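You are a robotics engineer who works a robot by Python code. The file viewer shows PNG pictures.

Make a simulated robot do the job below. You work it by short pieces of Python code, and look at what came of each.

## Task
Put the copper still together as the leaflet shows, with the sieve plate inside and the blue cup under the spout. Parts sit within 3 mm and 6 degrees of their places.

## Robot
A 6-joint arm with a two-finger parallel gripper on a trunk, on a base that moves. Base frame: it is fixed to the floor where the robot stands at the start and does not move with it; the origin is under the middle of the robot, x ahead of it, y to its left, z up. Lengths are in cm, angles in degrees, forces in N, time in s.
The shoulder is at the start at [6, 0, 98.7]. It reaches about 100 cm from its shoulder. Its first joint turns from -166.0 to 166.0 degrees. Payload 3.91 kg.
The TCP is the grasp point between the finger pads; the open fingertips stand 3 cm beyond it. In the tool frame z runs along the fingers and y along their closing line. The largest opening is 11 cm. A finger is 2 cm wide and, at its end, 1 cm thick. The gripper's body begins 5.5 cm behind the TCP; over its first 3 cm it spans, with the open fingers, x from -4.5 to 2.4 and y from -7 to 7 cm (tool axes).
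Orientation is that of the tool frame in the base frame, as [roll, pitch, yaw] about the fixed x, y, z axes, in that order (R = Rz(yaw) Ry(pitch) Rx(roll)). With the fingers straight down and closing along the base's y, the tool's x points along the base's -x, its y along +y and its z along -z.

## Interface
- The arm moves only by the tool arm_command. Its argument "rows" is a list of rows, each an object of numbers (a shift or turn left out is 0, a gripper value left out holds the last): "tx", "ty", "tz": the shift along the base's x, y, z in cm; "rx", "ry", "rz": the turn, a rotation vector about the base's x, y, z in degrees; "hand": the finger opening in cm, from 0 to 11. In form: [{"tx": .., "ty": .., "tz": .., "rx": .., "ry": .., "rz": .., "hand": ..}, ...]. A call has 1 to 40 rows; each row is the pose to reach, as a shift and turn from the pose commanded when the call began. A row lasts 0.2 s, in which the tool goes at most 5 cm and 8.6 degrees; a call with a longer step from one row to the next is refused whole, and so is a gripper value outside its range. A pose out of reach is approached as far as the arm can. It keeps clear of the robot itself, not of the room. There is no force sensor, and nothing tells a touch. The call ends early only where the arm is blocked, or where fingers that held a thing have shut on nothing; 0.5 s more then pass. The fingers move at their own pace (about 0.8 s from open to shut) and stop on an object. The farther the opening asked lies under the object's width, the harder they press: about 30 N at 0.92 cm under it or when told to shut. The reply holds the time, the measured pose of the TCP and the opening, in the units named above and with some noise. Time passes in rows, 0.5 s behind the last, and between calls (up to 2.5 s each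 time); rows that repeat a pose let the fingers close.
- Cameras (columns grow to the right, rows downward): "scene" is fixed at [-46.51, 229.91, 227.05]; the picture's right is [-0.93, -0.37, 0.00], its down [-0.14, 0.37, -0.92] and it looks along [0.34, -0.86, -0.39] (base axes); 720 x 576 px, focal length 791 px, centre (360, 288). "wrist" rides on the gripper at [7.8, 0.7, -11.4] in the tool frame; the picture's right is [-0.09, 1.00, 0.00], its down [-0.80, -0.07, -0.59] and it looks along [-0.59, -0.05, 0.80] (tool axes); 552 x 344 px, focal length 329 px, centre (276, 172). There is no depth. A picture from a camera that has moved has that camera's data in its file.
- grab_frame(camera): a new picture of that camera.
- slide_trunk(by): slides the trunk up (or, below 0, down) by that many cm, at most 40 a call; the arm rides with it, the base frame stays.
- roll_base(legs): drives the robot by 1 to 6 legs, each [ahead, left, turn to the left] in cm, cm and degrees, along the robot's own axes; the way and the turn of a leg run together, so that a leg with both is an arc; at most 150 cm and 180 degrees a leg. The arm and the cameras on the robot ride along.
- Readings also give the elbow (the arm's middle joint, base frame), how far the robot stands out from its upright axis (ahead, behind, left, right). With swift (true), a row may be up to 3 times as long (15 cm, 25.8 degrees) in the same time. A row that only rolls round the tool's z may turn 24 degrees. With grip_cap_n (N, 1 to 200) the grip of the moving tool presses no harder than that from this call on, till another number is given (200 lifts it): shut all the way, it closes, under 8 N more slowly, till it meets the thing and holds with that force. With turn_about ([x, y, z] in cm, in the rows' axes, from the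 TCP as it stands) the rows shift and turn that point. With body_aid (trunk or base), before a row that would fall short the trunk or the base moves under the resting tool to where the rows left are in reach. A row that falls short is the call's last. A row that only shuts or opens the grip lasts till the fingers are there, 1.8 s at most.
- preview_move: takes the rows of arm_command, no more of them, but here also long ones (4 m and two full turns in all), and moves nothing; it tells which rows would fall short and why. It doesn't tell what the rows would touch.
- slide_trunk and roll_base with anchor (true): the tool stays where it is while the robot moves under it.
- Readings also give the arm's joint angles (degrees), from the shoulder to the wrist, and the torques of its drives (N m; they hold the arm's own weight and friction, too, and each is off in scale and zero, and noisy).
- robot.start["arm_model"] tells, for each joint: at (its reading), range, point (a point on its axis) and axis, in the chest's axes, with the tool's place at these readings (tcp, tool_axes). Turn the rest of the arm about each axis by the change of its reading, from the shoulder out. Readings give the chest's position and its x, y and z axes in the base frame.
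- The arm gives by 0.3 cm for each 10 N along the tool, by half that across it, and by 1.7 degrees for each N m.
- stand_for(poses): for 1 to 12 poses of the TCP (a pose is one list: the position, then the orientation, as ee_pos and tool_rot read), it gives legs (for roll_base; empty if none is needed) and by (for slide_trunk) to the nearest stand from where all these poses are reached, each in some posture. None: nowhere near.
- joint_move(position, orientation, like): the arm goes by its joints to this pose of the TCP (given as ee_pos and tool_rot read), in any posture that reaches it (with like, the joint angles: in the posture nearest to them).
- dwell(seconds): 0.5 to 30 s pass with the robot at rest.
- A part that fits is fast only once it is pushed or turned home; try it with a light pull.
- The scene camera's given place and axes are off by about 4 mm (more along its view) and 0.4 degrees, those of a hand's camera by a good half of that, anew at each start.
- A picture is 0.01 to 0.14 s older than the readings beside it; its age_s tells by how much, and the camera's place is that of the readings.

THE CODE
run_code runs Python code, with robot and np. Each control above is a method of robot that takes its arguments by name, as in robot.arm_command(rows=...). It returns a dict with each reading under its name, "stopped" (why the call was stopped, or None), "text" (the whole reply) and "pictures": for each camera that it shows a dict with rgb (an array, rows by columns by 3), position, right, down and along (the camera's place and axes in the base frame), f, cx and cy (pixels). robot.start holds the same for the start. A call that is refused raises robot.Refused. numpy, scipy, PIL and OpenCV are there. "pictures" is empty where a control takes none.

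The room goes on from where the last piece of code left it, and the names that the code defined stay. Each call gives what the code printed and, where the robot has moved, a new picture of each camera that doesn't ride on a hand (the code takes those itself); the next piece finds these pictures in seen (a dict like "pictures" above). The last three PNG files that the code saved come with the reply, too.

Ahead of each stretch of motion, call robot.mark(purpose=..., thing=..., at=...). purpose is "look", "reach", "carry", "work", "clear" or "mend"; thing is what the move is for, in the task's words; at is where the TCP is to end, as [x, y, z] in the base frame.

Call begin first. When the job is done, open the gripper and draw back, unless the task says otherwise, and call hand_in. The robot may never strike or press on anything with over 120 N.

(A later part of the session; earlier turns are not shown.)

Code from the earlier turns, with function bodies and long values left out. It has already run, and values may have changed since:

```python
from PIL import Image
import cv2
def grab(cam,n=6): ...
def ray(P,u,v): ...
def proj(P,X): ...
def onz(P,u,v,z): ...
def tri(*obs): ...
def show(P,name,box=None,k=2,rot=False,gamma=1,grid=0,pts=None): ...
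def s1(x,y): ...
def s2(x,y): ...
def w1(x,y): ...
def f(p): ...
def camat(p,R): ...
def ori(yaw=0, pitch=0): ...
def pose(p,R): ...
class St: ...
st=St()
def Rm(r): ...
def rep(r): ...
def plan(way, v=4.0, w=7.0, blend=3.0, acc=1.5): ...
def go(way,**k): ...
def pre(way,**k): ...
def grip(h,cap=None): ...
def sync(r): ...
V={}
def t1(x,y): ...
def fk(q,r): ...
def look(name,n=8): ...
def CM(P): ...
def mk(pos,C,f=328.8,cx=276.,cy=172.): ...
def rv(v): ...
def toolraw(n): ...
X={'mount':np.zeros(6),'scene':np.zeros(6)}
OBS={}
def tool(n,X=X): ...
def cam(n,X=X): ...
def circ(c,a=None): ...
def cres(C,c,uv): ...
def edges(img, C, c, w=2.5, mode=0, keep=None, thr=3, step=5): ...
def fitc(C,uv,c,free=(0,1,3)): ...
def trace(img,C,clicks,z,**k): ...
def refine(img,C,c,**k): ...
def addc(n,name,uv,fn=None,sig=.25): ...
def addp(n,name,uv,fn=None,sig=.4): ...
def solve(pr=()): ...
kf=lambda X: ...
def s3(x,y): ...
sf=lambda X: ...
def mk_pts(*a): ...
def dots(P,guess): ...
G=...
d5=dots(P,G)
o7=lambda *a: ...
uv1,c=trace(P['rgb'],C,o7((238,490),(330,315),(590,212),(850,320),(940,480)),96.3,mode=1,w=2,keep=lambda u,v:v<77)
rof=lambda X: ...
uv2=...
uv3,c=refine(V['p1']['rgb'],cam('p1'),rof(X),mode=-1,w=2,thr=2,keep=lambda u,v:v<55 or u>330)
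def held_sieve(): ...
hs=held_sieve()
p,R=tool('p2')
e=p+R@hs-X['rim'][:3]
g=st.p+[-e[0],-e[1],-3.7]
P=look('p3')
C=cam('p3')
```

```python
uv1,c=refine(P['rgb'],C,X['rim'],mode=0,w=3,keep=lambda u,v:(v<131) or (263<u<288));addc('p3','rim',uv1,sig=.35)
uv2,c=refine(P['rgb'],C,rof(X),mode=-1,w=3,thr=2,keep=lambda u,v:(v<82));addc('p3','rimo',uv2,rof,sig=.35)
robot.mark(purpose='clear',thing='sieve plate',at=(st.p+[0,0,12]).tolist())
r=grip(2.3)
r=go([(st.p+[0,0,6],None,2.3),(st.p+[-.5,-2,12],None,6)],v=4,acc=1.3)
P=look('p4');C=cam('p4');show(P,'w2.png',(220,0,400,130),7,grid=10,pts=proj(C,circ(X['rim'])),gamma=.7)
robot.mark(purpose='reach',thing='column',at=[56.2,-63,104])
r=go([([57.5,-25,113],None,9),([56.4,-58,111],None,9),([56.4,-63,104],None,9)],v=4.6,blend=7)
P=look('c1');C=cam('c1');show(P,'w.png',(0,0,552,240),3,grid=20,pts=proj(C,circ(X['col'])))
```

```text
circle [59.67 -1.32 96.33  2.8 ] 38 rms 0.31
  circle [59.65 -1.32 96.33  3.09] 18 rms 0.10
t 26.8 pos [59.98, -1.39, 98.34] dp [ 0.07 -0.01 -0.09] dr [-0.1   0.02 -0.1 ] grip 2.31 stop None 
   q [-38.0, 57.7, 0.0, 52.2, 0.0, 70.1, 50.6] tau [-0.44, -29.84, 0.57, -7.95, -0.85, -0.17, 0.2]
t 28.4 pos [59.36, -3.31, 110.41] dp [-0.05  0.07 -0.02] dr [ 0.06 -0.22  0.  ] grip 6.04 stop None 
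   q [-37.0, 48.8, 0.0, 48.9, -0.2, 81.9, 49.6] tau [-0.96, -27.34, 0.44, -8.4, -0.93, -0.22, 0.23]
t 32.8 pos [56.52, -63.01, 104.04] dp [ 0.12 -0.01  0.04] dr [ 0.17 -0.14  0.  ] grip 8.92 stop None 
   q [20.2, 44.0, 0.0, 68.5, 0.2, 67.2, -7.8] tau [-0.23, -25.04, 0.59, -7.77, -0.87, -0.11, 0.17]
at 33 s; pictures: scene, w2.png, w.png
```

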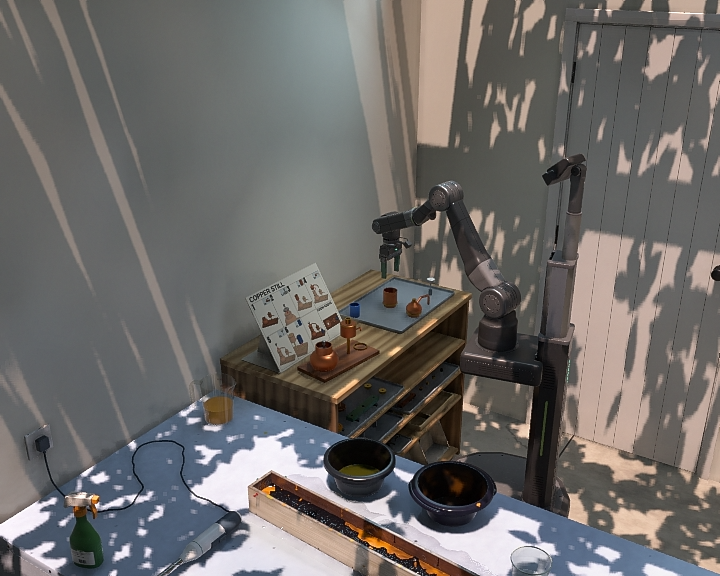

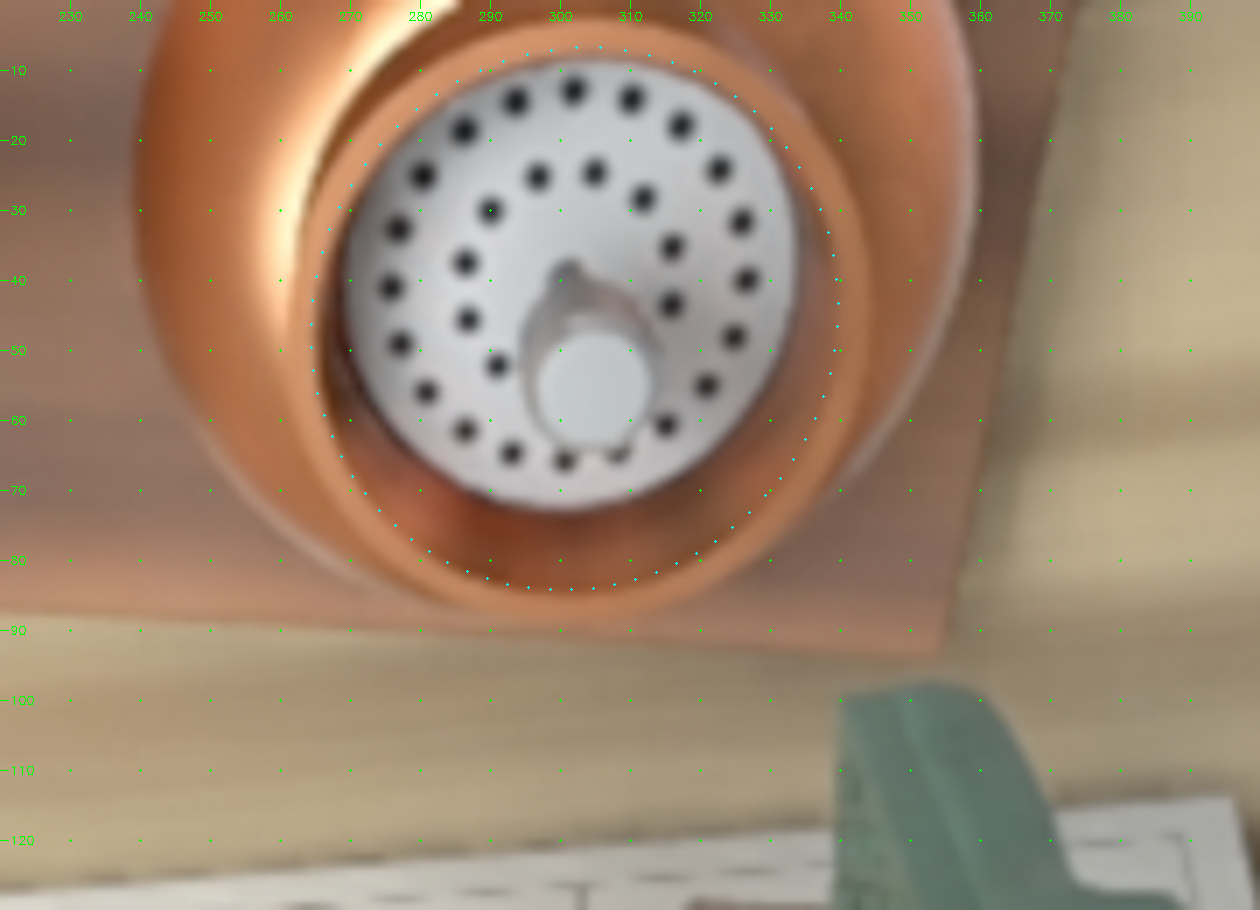

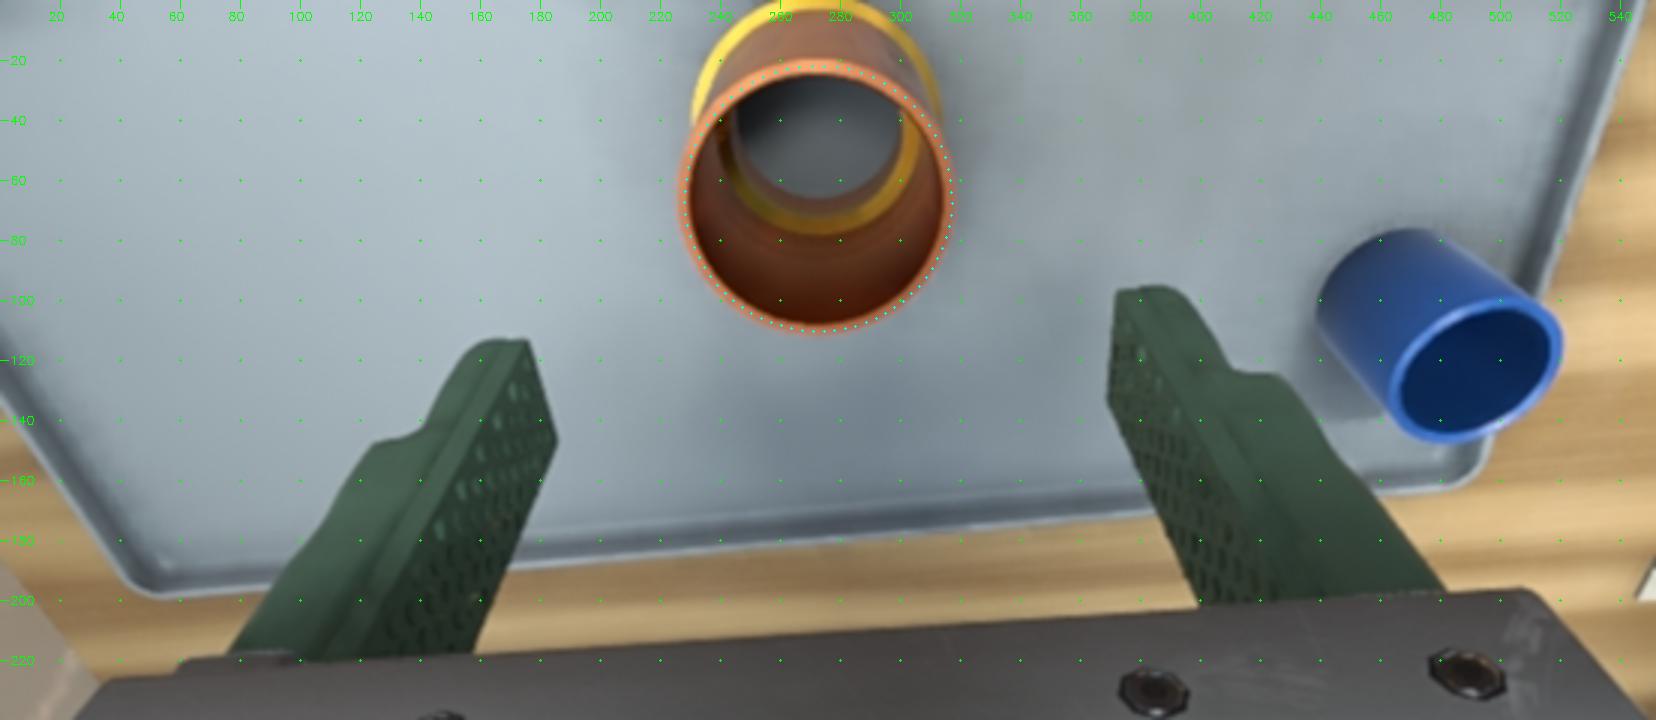

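```python
X['col']=np.r_[X['col'][:3],2.75,3.05];cif=lambda X:X['col'][:4];cof=lambda X:X['col'][[0,1,2,4]]
X['cup']=np.r_[X['cup'][:3],1.85,2.1];uif=lambda X:X['cup'][:4];uof=lambda X:X['cup'][[0,1,2,4]]
def ac(n,name,fn,sig=.3,**k):
    uv,c=refine(V[n]['rgb'],cam(n),fn(X),**k);addc(n,name,uv,fn,sig=sig);return uv
for n in('c1','t1'):
    ac(n,'col',cif,mode=1,w=2);ac(n,'colo',cof,mode=0,w=1.7,keep=(lambda u,v:v>45) if n=='c1' else (lambda u,v:v>125 or u>380))
for n in('c1','t1','l2'): ac(n,'cup',uif,mode=1,w=2.5)
ac('p4','rim',lambda X:X['rim'],mode=0,w=2.5);ac('p4','rimo',rof,mode=-1,w=2.5,thr=2)
addp('p4','c3',(220+941/7,660/7),sig=.7);addp('p4','lbl',(220+1232/7,796/7),sig=.6);addp('p2','lbl',(1201/3,459/3),sig=.6)
solve(['col','cup','rim','rimo','sock','sieve','tip','v_c1'])
C=cam('c1');c=cif(X)
print('collar top',fitc(C,np.array([(692,115),(702,65),(730,24),(765,1),(880,10),(920,50),(941,100)])/3,[*c[:2],89,3.3],free=(2,3)))
print('inner ledge',fitc(C,np.array([(718,150),(745,203),(815,234),(885,205),(918,150)])/3,[*c[:2],89,c[3]],free=(2,)))
print('bottom',fitc(C,np.array([(737,125),(762,177),(815,199),(875,175),(901,125)])/3,[*c[:2],86.4,2.3],free=(2,3)))
print('sieve in pot',onz(cam('p4'),220+569/7,285/7,94.15),onz(cam('p4'),220+594/7,388/7,94.15+3.81))
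```

```text
circle [ 56.16 -63.08  94.03   2.74] 71 rms 0.13
  circle [ 56.15 -63.08  94.03   2.98] 48 rms 0.09
  circle [ 56.16 -63.03  94.03   2.73] 72 rms 0.09
  circle [ 56.23 -63.07  94.03   3.03] 1 rms 0.00
  circle [ 66.34 -47.94  91.8    1.86] 71 rms 0.13
  circle [ 66.4  -47.85  91.8    1.86] 72 rms 0.13
  circle [ 66.39 -47.85  91.8    1.84] 72 rms 0.09
  circle [59.69 -1.32 96.33  2.78] 55 rms 0.20
  circle [59.66 -1.31 96.33  3.11] 53 rms 0.14
code13:81: RuntimeWarning: invalid value encountered in sqrt
  X.update(un(o.x));sd=un(np.sqrt(np.diag(np.linalg.pinv(o.jac.T@o.jac))))
cost 41.2 1416 big: {('s2', 'sv2c'): 2.2}
mount [ 0.08  0.03  0.33 -0.08 -0.07  0.06] +- [0.03 0.14 0.14 0.11 0.1  0.08]
col [ 56.21 -63.07  94.15   2.74   2.98] +- [0.13 0.07 0.21 0.02 0.02]
cup [ 66.45 -47.9   91.9    1.86 494.39] +- [0.15 0.06 0.18 0.01  nan]
rim [59.65 -1.33 96.48  2.79] +- [0.12 0.04 0.19 0.01]
rimo [3.1] +- [0.01]
sock [ 55.19 -13.61 102.32   1.13   0.76] +- [0.13 0.13 0.3  0.02 0.01]
sieve [ 52.68 -84.12  86.92   2.53] +- [0.12 0.08 0.21 0.02]
tip [0.11 0.94 2.77 0.04] +- [0.12 0.02 0.18 0.03]
v_c1 [ 0.01  0.02  0.    0.02 -0.02 -0.02] +- [0.05 0.05 0.05 0.08 0.08 0.08]
collar top (array([ 56.21, -63.07,  88.18,   3.31]), array([-0.  , -0.45, -0.54, -0.16,  0.69,  0.8 ,  0.12]))
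inner ledge (array([ 56.21, -63.07,  88.31,   2.74]), array([ 0.53, -0.27, -0.45,  0.56,  0.27]))
bottom (array([ 56.21, -63.07,  86.88,   2.28]), array([ 0.44, -0.16,  0.02,  0.11, -0.36]))
sieve in pot [59.69 -1.28 94.15] [59.67 -1.26 97.96]
at 33 s; pictures: none, as the robot has not moved
```

```python
X['cup']=X['cup'][:4];del OBS['t1','colo']
def adopt(n): p,R=tool(n);print('offset',p-st.p);st.p=p.copy()
adopt('c1')
g=np.r_[X['col'][:2],92.2]
robot.mark(purpose='reach',thing='column',at=g.tolist())
r=go([(g+[0,0,7],None,None),(g,None,None)],v=3.2,acc=1.2)
P=look('c2');C=cam('c2');show(P,'w.png',(150,20,410,230),5,grid=10,pts=np.r_[proj(C,circ(cif(X))),proj(C,circ([*X['col'][:2],88.2,3.31]))])
uv,c=refine(P['rgb'],C,cif(X),mode=1,w=5,keep=lambda u,v:v<200)
if len(uv)>15 and np.linalg.norm(c[:2]-X['col'][:2])<.3:
    addc('c2','col',uv,cif,sig=.35);r=grip(0,30)
    P=look('c3');show(P,'w2.png',(150,20,410,230),5,grid=10,pts=uv)
```

```text
offset [0.04 0.02 0.05]
t 34.4 pos [56.04, -62.89, 91.93] dp [-0.17  0.18 -0.27] dr [ 0.17 -0.14  0.  ] grip 8.92 stop None 
   q [20.4, 53.5, 0.0, 73.4, 0.3, 52.9, -8.0] tau [-0.11, -26.86, 0.7, -6.22, -0.74, -0.28, 0.13]
  circle [ 56.09 -63.    94.15   2.71] 39 rms 0.12
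t 35.6 pos [56.05, -62.91, 91.97] dp [-0.16  0.16 -0.23] dr [ 0.29 -0.06  0.  ] grip 5.95 stop None 
   q [20.4, 53.6, 0.0, 73.2, 0.4, 53.2, -8.1] tau [-0.1, -26.19, 0.74, -6.63, -0.8, -0.13, 0.21]
at 36 s; pictures: scene, w.png, w2.png
```

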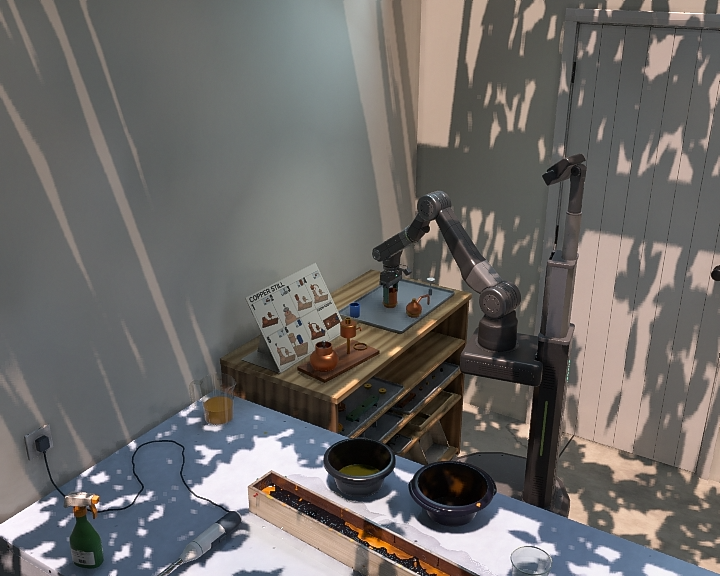

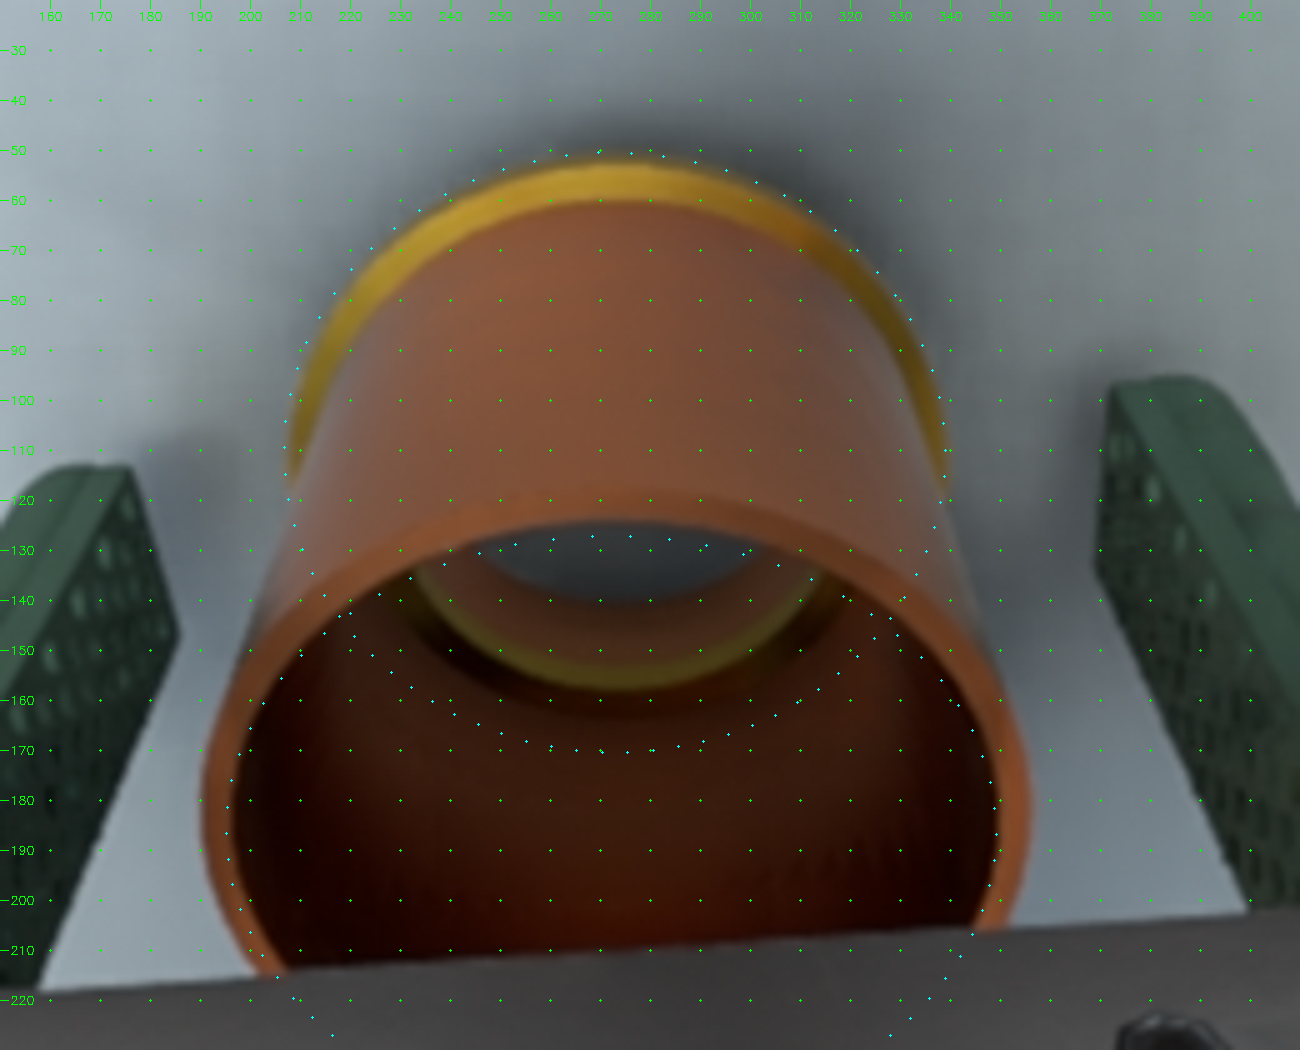

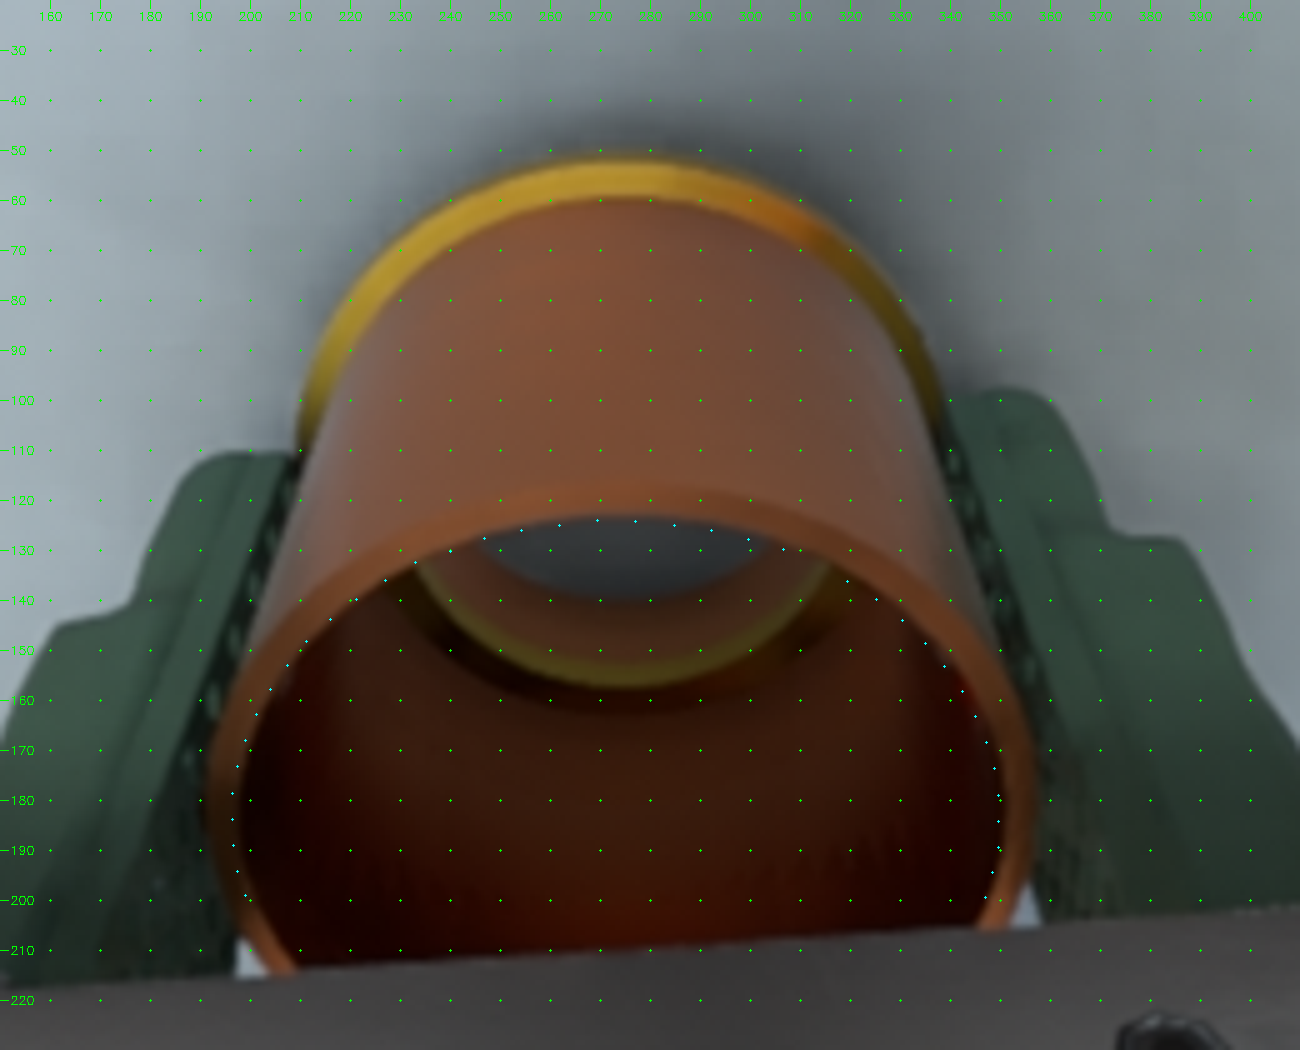

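```python
solve(['col','rim','sieve','v_c2'])
p,R=tool('c2');C=cam('c2')
uv,c=refine(V['c3']['rgb'],C,cif(X),mode=1,w=4,keep=lambda u,v:v<200);hct=R.T@(c[:3]-p);print('top in tool',hct)
uvb,cb=trace(V['c2']['rgb'],C,np.array([150,20])+np.array([(330,400),(430,255),(615,200),(800,255),(905,390)])/5,88.3,mode=0,w=2,keep=lambda u,v:v<100)
cb,e=fitc(C,uvb,cof(X),free=(2,));print(cb,e.std())
uvb,cb2=refine(V['c3']['rgb'],C,cb,mode=0,w=2.5,keep=lambda u,v:v<100);cb2,e=fitc(C,uvb,cb,free=(0,1));hcb=R.T@(cb2[:3]-p);print('collar in tool',hcb)
g=np.r_[X['rim'][:2],104.2]-np.r_[(st.R@hcb)[:2],0];print(g)
robot.mark(purpose='carry',thing='column',at=[g[0],g[1],100.4])
r=go([(st.p+[0,0,16],None,None),([56.5,-35,112],None,None),(np.r_[g[:2],112],None,None),(g,None,None)],v=4.6,blend=6,acc=1.3)
P=look('c4');C=cam('c4');show(P,'w.png',(150,0,410,220),5,grid=10,pts=np.r_[uv,uvb,proj(C,circ(X['rim'])),proj(C,circ(rof(X)))])
```

```text
cost 42.3 1460 big: {('s2', 'sv2c'): 2.3}
mount [ 0.07  0.04  0.33 -0.05 -0.05  0.06] +- [0.03 0.13 0.14 0.1  0.1  0.08]
col [ 56.21 -63.06  94.1    2.74   2.99] +- [0.12 0.06 0.19 0.01 0.02]
rim [59.65 -1.33 96.48  2.79] +- [0.12 0.04 0.19 0.01]
sieve [ 52.67 -84.11  86.89   2.54] +- [0.12 0.07 0.2  0.02]
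v_c2 [ 0.03 -0.04  0.04  0.    0.    0.  ] +- [0.05 0.04 0.06 0.08 0.08 0.08]
  circle [ 56.18 -63.    94.1    2.73] 38 rms 0.12
top in tool [-0.03  0.01 -2.08]
  circle [ 56.39 -63.11  88.3    3.06] 28 rms 0.14
[ 56.21 -63.06  88.66   2.99] 0.2527040662876253
  circle [ 56.19 -62.99  88.66   2.97] 28 rms 0.13
collar in tool [-0.04 -0.01  3.36]
[ 59.61  -1.32 104.2 ]
t 40.9 pos [59.3, -1.29, 104.04] dp [-0.31  0.03 -0.16] dr [ 0.29 -0.06  0.  ] grip 5.95 stop None 
   q [-38.2, 53.5, 0.0, 50.4, 0.2, 75.8, 50.7] tau [0.0, -29.76, 0.79, -8.45, -0.93, -0.23, 0.11]
at 41 s; pictures: scene, w.png
```

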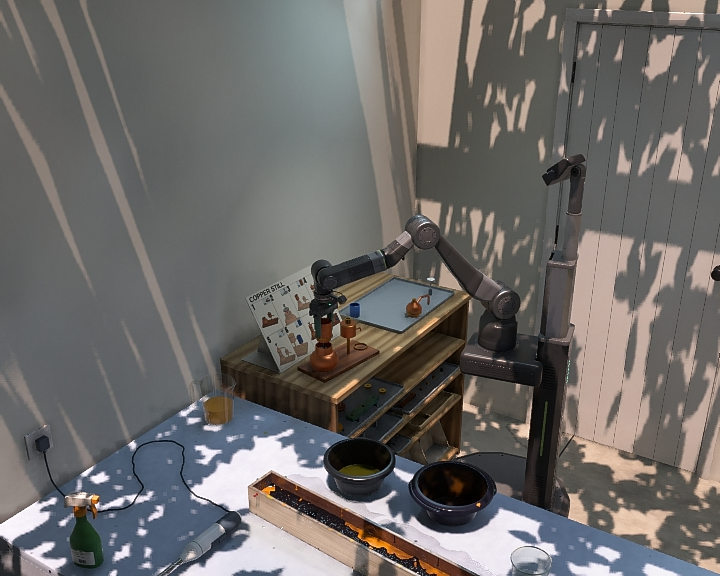

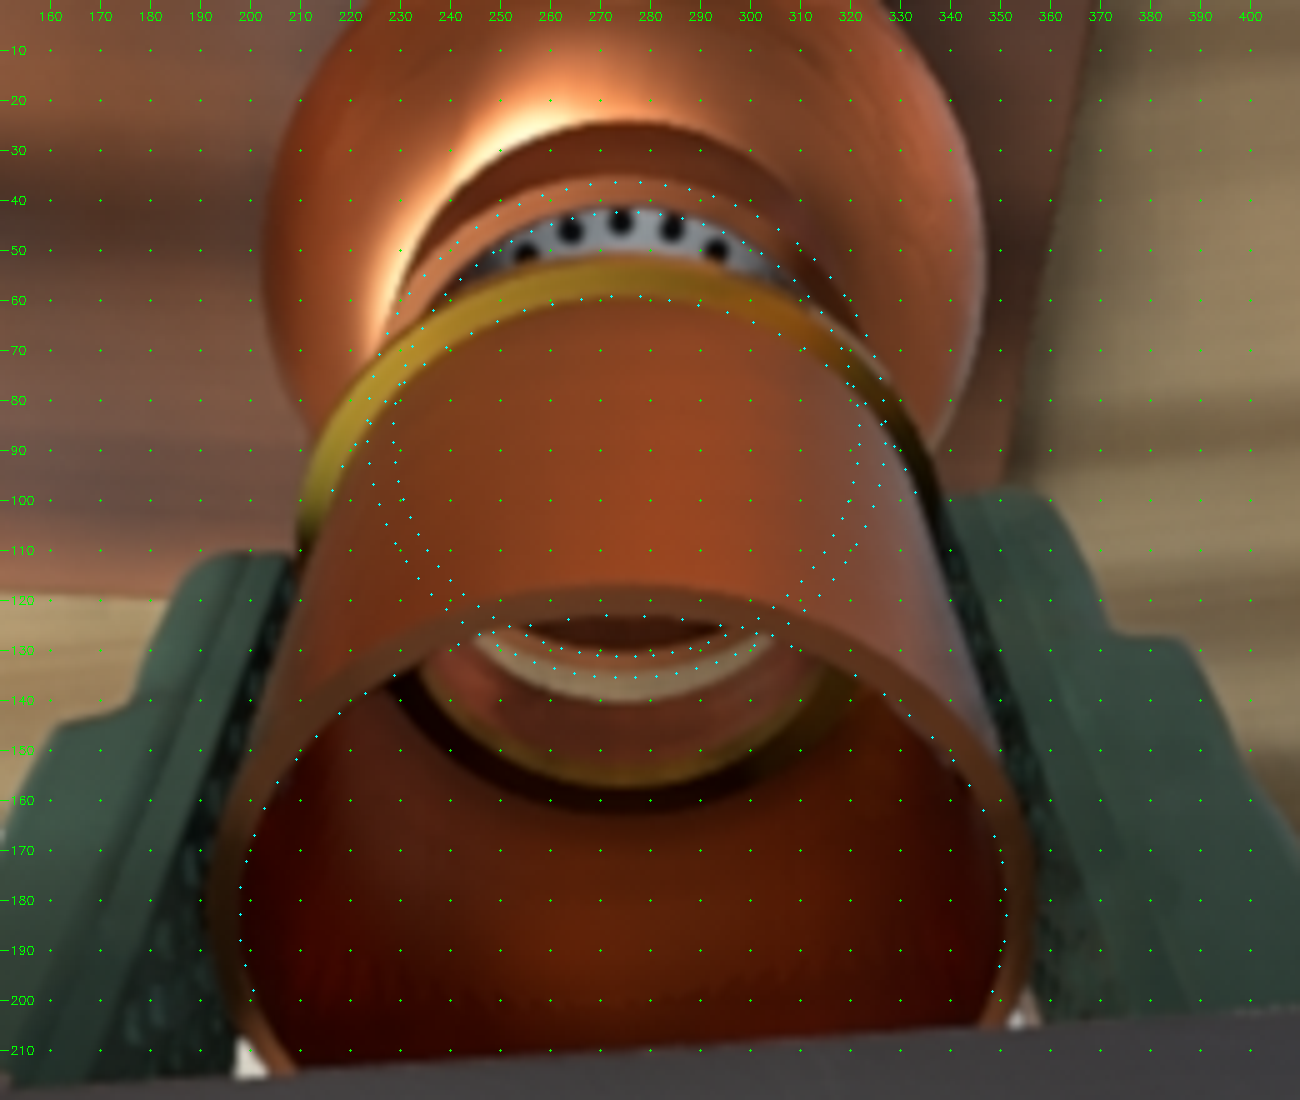

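```python
ac('c4','rim',lambda X:X['rim'],mode=0,w=2.5,keep=lambda u,v:v<54 or (v>128 and 260<u<290),step=3)
ac('c4','rimo',rof,mode=0,w=2.5,keep=lambda u,v:v<46 or (v>130 and 256<u<294),step=3)
solve(['rim','v_c4'])
p,R=tool('c4');e=p+R@(hcb+[0,0,2])-X['rim'][:3];print(e);adopt('c4')
assert np.linalg.norm(e[:2])<.5
g=np.r_[st.p[:2]-e[:2],100.05]
r=go([(np.r_[g[:2],st.p[2]-.9],None,None),(g,None,None)],v=.8,acc=.5,blend=.3)
P=look('c5');C=cam('c5');show(P,'w.png',(150,0,410,220),5,grid=10,pts=np.r_[uv,uvb])
Sx=grab('scene',10);show(Sx,'s.png',(295,290,385,385),10,grid=10)
```

```text
circle [59.57 -1.4  96.48  2.78] 35 rms 0.22
  circle [59.56 -1.37 96.48  3.1 ] 40 rms 0.11
cost 46.9 1541 big: {('s2', 'sv2c'): 2.2}
mount [ 0.08  0.04  0.32 -0.05 -0.06  0.06] +- [0.03 0.13 0.14 0.1  0.1  0.08]
rim [59.63 -1.34 96.48  2.79] +- [0.12 0.04 0.19 0.01]
v_c4 [ 0.05  0.05  0.04  0.   -0.01  0.  ] +- [0.04 0.03 0.04 0.08 0.08 0.08]
[-0.15  0.1   2.28]
offset [-0.17  0.07 -0.08]
t 42.4 pos [59.5, -1.48, 100.47] dp [-0.09 -0.12  0.42] dr [ 0.17 -0.14  0.1 ] grip 5.95 stop None 
   q [-38.1, 55.9, 0.0, 52.1, 0.2, 71.7, 50.5] tau [1.17, -22.83, 0.47, -5.44, -0.83, -0.9, 0.19]
at 42 s; pictures: scene, w.png, s.png
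```

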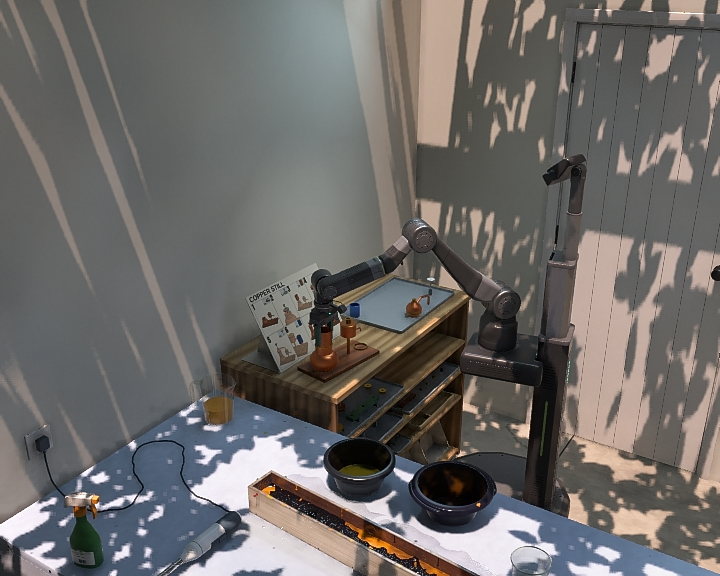

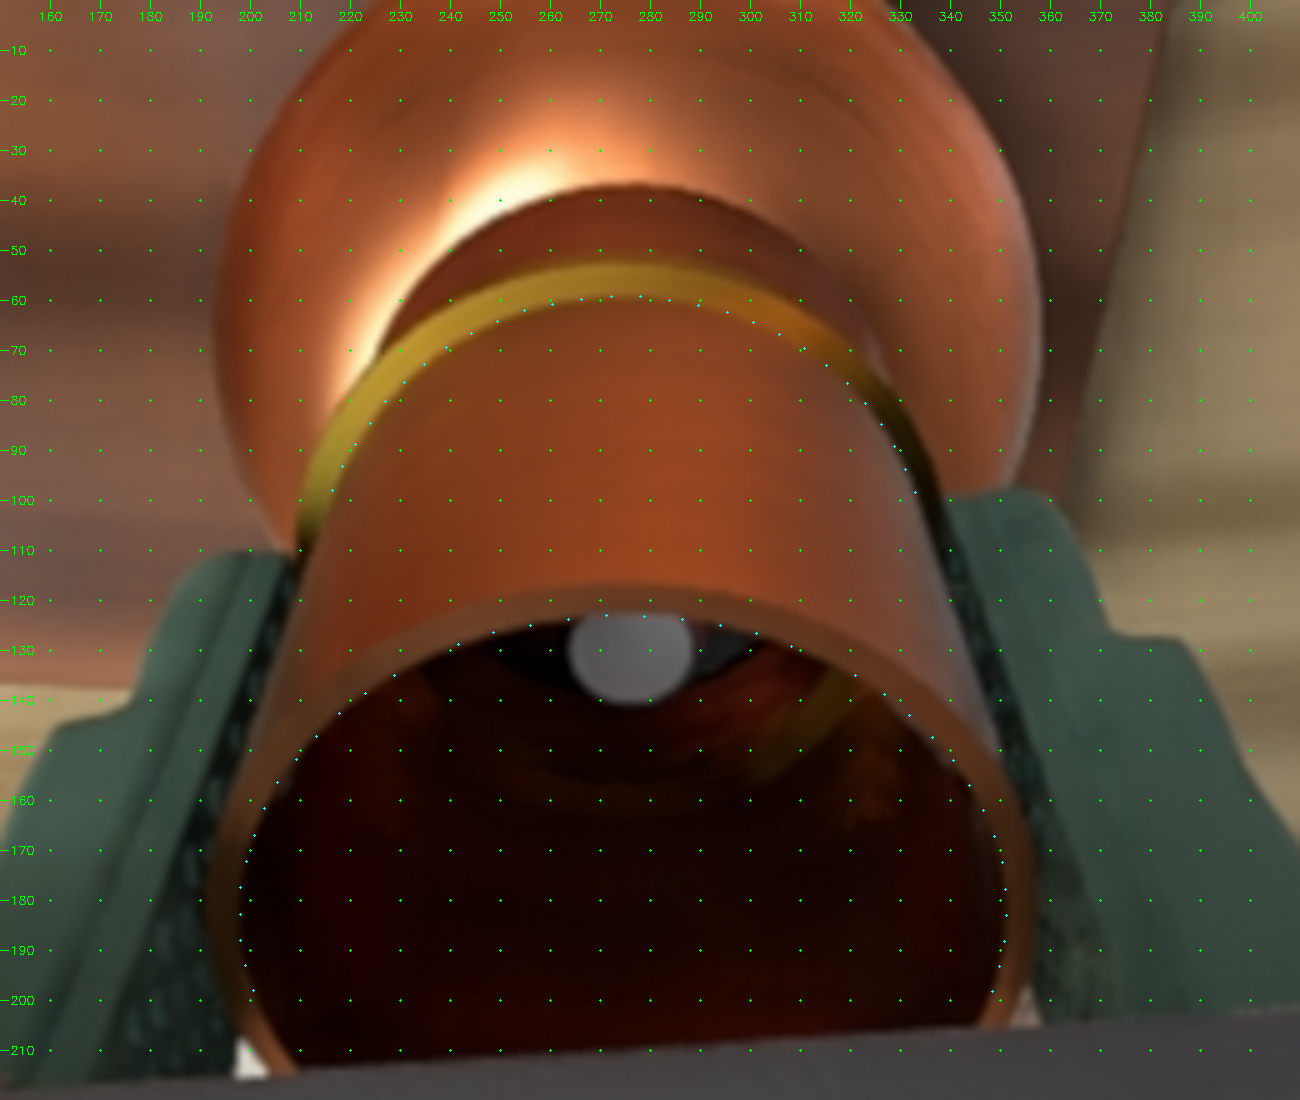

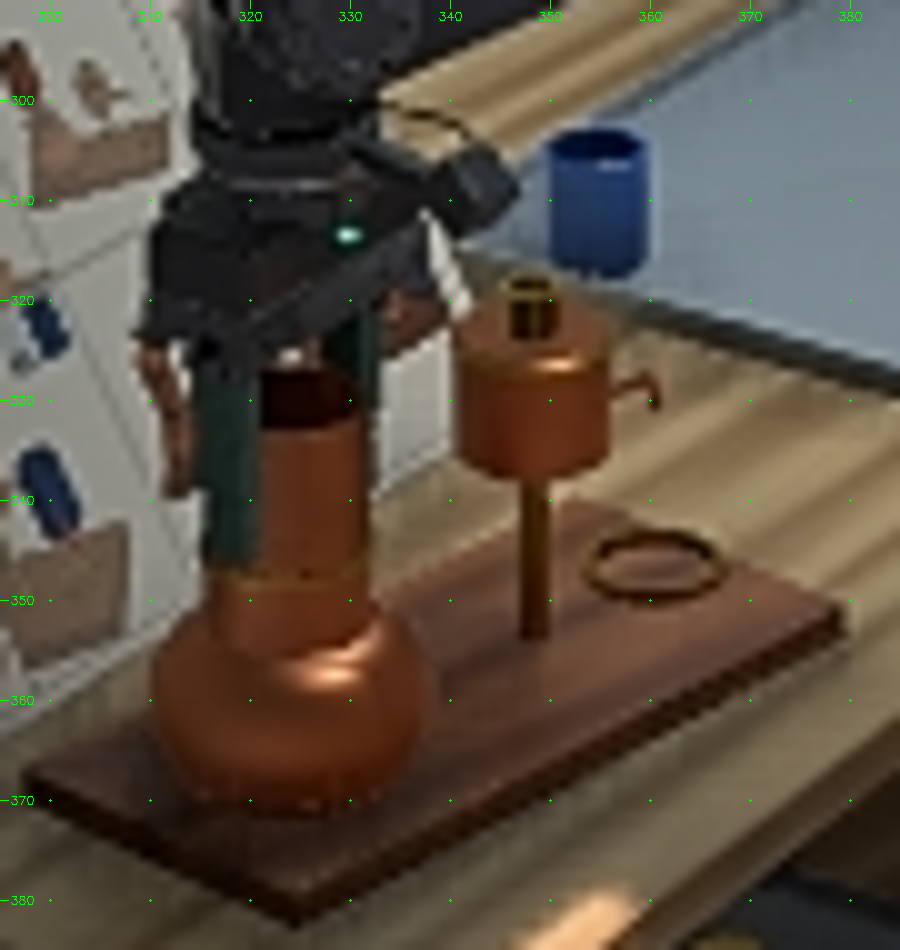

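```python
robot.mark(purpose='work',thing='column',at=[59.6,-1.35,100.3])
r=go([(st.p+[0.03,.07,-.5],None,None)],v=.3,acc=.3)
P=look('c6');show(P,'w.png',(150,0,410,220),5,grid=10,pts=np.r_[uv,uvb])
for n in('c4','c5','c6'):
    C=cam(n);u_,c=trace(V[n]['rgb'],C,np.array([150,0])+np.array([(430,220),(500,155),(620,121),(740,155),(790,200)] if n=='c4' else [(400,305),(490,220),(630,184),(770,222),(845,290)])/5,93.3,mode=1,w=3,keep=lambda u,v:v<(42 if n=='c4' else 58))
    print(n,tool(n)[0],u_[:,1].min())
```

```text
t 43.3 pos [59.5, -1.47, 100.46] dp [-0.12 -0.18  0.91] dr [ 0.06 -0.22  0.1 ] grip 5.95 stop None 
   q [-38.1, 56.1, 0.0, 51.8, 0.0, 71.9, 50.6] tau [1.12, -16.81, 0.79, -3.25, -0.23, -1.45, 0.15]
  circle [59.8  -1.34 93.3   3.15] 19 rms 0.08
c4 [ 59.44  -1.25 104.12] 24.190353604939546
  circle [59.78 -1.41 93.3   3.15] 19 rms 0.08
c5 [ 59.52  -1.4  100.57] 36.60371927622483
  circle [59.67 -1.42 93.3   3.13] 19 rms 0.09
c6 [ 59.46  -1.42 100.44] 36.51124894777651
at 43 s; pictures: scene, w.png
```

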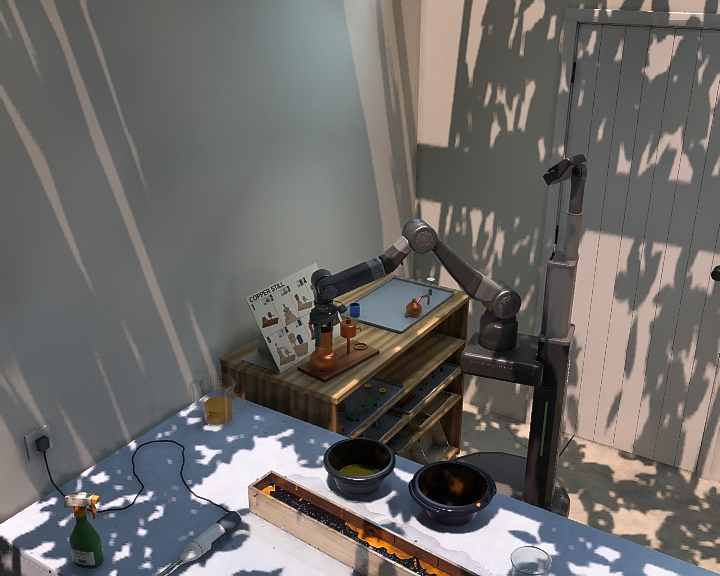

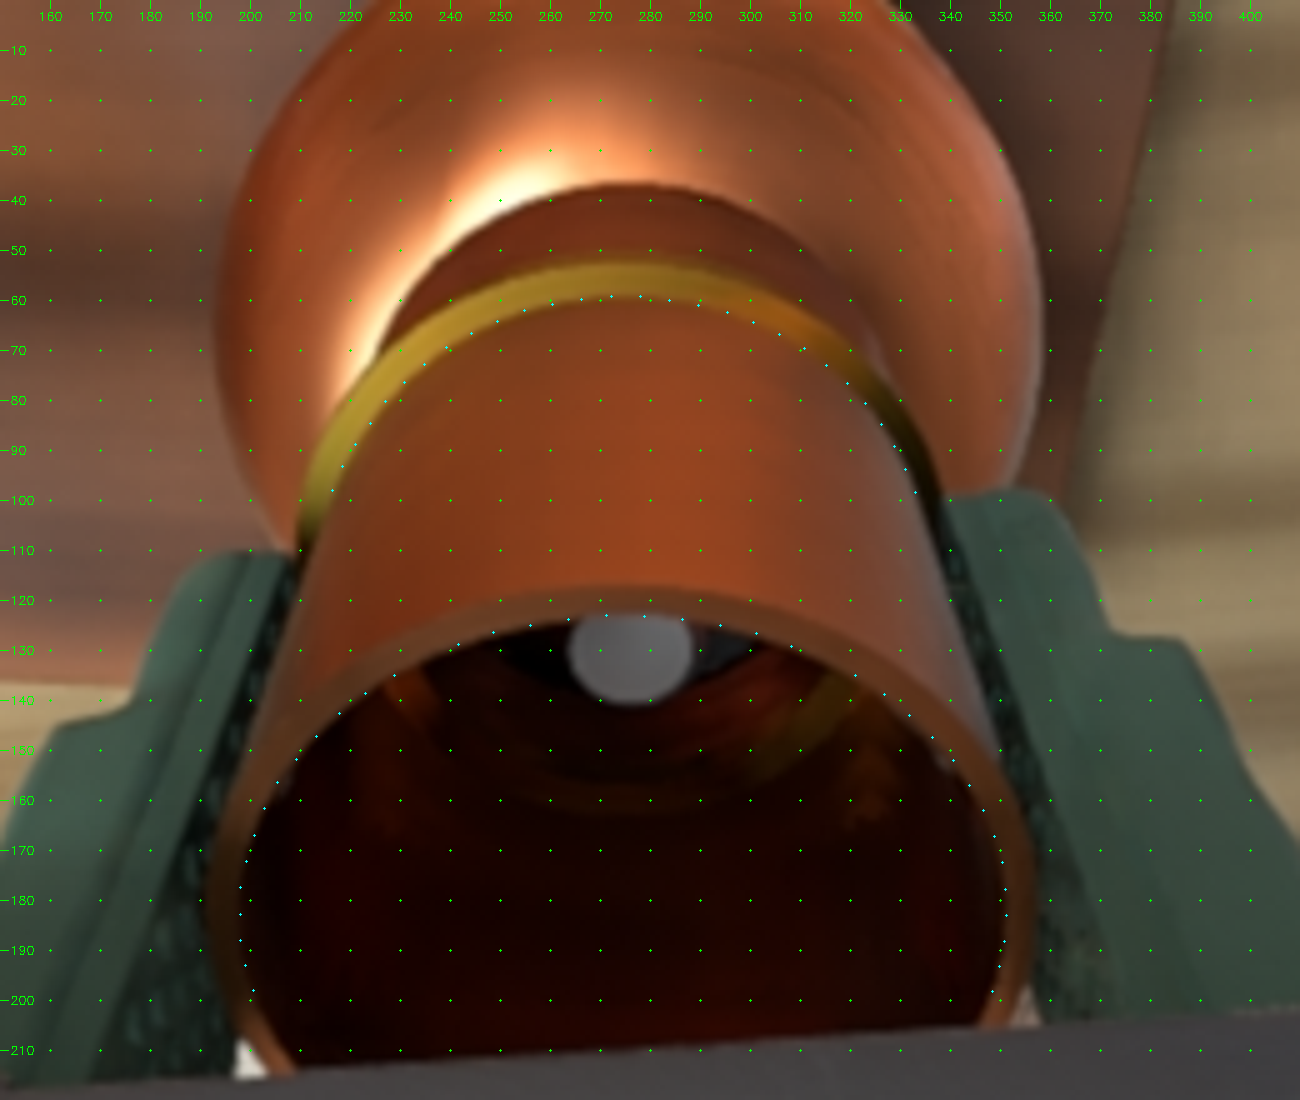

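```python
r=go([(np.r_[st.p[:2],100.8],None,None)],v=.5,acc=.5)
P=look('c7');show(P,'w.png',(150,0,410,220),5,grid=10,pts=np.r_[uv,uvb])
def neck(n):
    u_,c=trace(V[n]['rgb'],cam(n),np.array([150,0])+np.array([(400,305),(490,220),(630,184),(770,222),(845,290)])/5,93.3,mode=1,w=3,keep=lambda u,v:v<58);print(n,tool(n)[0],u_[:,1].min())
neck('c7')
```

```text
t 44.4 pos [59.64, -1.39, 100.63] dp [ 0.02 -0.1  -0.17] dr [0.08 0.39 0.1 ] grip 5.95 stop None 
   q [-38.0, 55.9, 0.0, 51.5, 0.3, 72.7, 50.4] tau [1.48, -31.38, 0.52, -9.41, -1.57, -0.8, 0.11]
  circle [59.86 -1.44 93.3   3.14] 19 rms 0.07
c7 [ 59.68  -1.37 100.67] 36.24107246952973
at 44 s; pictures: scene, w.png
```

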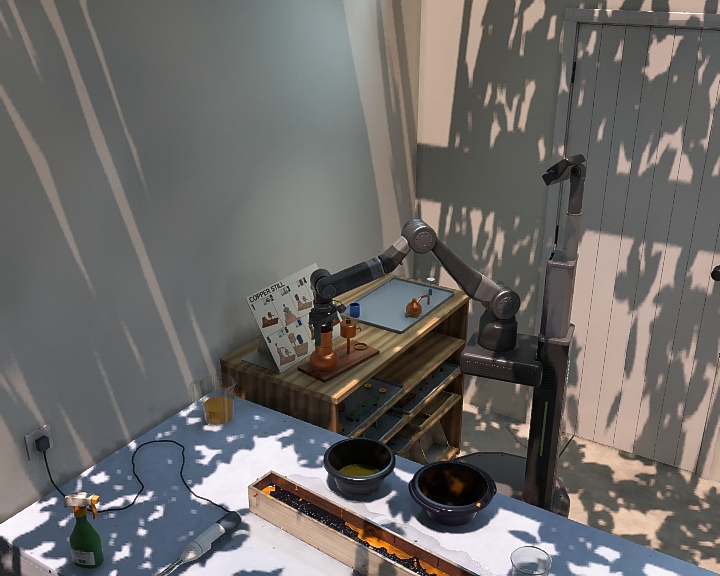

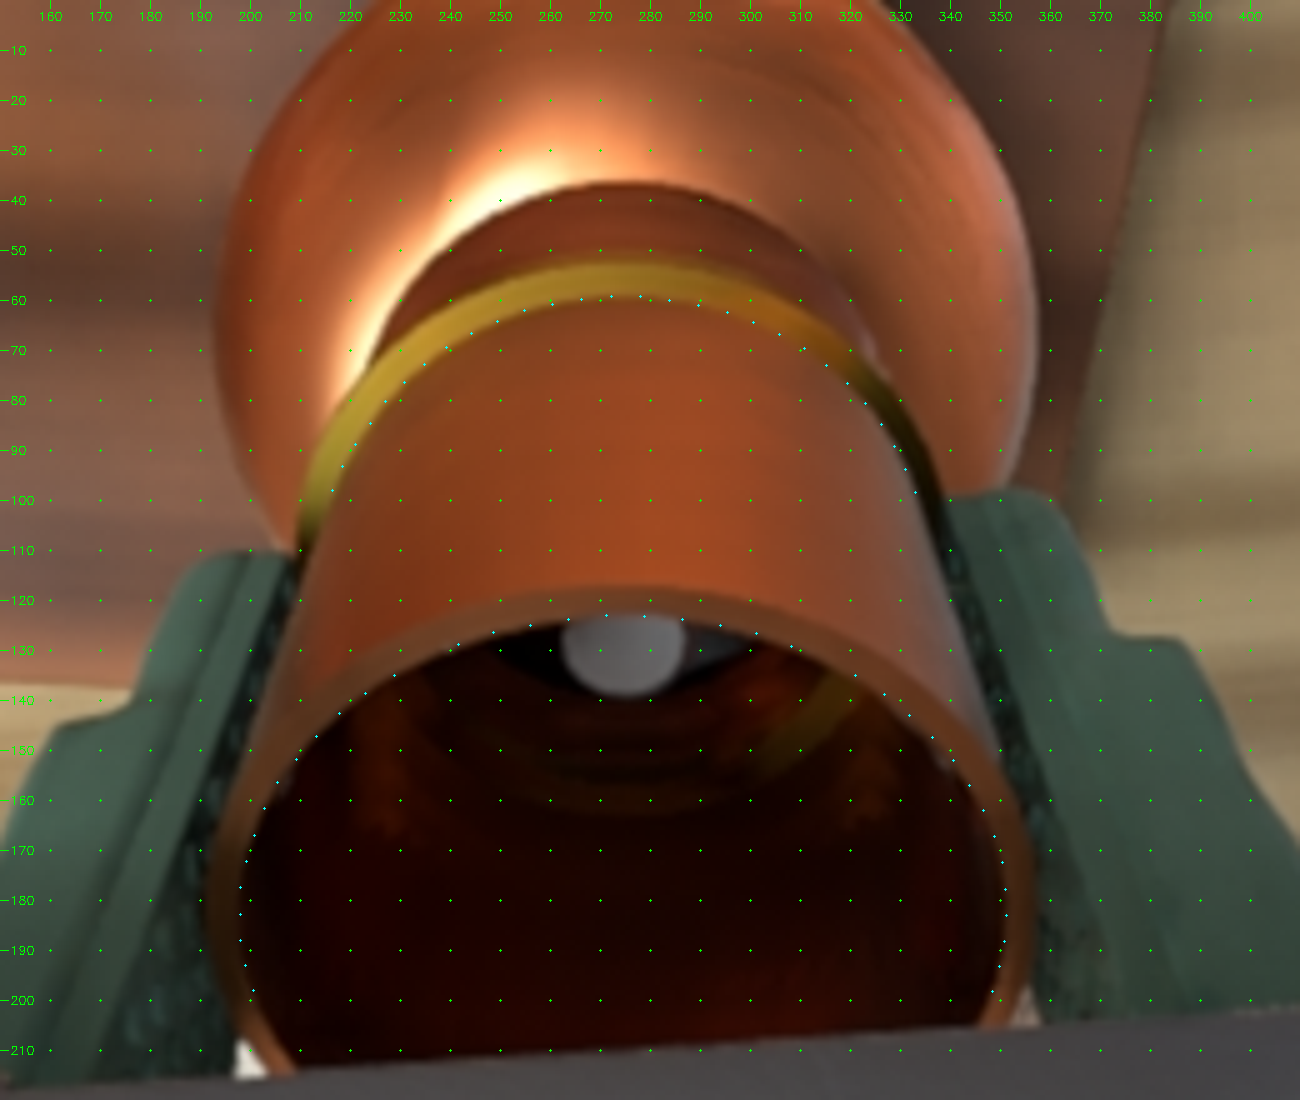

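```python
def flow(a,b,name='w.png',k=20):
    A=np.clip(V[a]['rgb'].mean(2),0,255);B=V[b]['rgb'].mean(2);B=np.clip(B*A.mean()/B.mean(),0,255).astype(np.uint8);A=A.astype(np.uint8)
    p=cv2.goodFeaturesToTrack(A[:235],90,.008,12);q,s_,_=cv2.calcOpticalFlowPyrLK(A,B,p,None,winSize=(15,15),maxLevel=2)
    im=np.array(Image.fromarray(V[b]['rgb'].astype(np.uint8)).crop((0,0,552,240)).resize((1656,720),Image.BICUBIC))
    for u,v in zip(p[:,0],q[:,0]):
        cv2.arrowedLine(im,tuple((u*3).astype(int).tolist()),tuple((u*3+(v-u)*k).astype(int).tolist()),(0,255,0),1);cv2.putText(im,'%.1f,%.1f'%tuple(v-u),tuple((u*3+[3,12]).astype(int).tolist()),0,.4,(0,255,255),1)
    Image.fromarray(im).save(name)
flow('c6','c7')
```

```text
at 44 s; pictures: w.png
```

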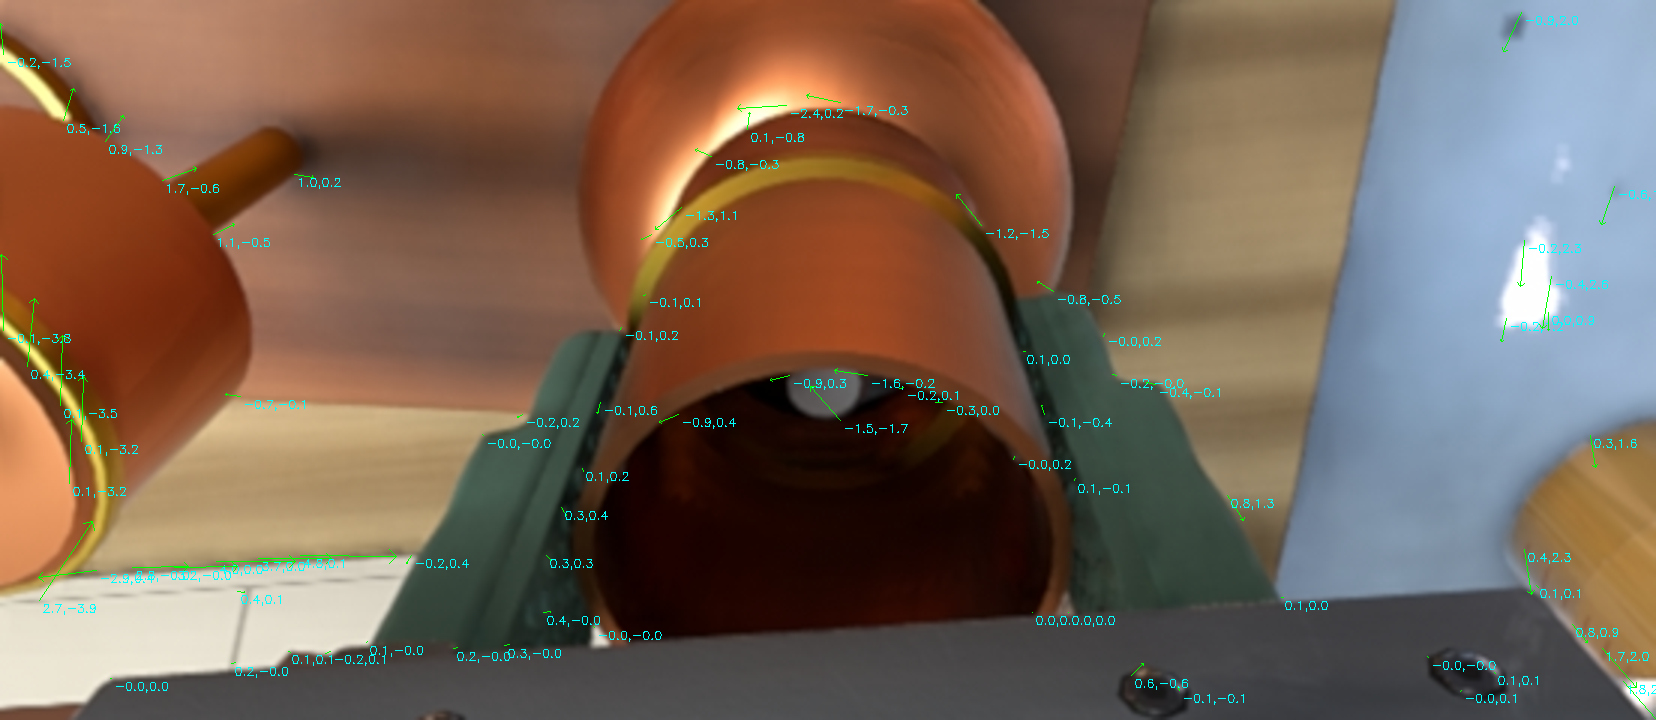

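```python
r=go([(np.r_[st.p[:2]+[0.02,-.05],98.95],None,None)],v=.6,acc=.5)
P=look('c8');neck('c8');flow('c6','c8')
```

```text
t 45.6 pos [59.64, -1.45, 100.35] dp [ 0.   -0.11  1.4 ] dr [-0.2  -0.47  0.2 ] grip 5.96 stop None 
   q [-38.2, 56.4, 0.0, 51.7, -0.5, 71.8, 50.5] tau [2.53, -11.3, 0.37, -1.42, 0.29, -0.76, 0.42]
  circle [59.78 -1.41 93.3   3.14] 19 rms 0.06
c8 [ 59.6   -1.39 100.33] 35.90607782373155
at 46 s; pictures: scene, w.png
```

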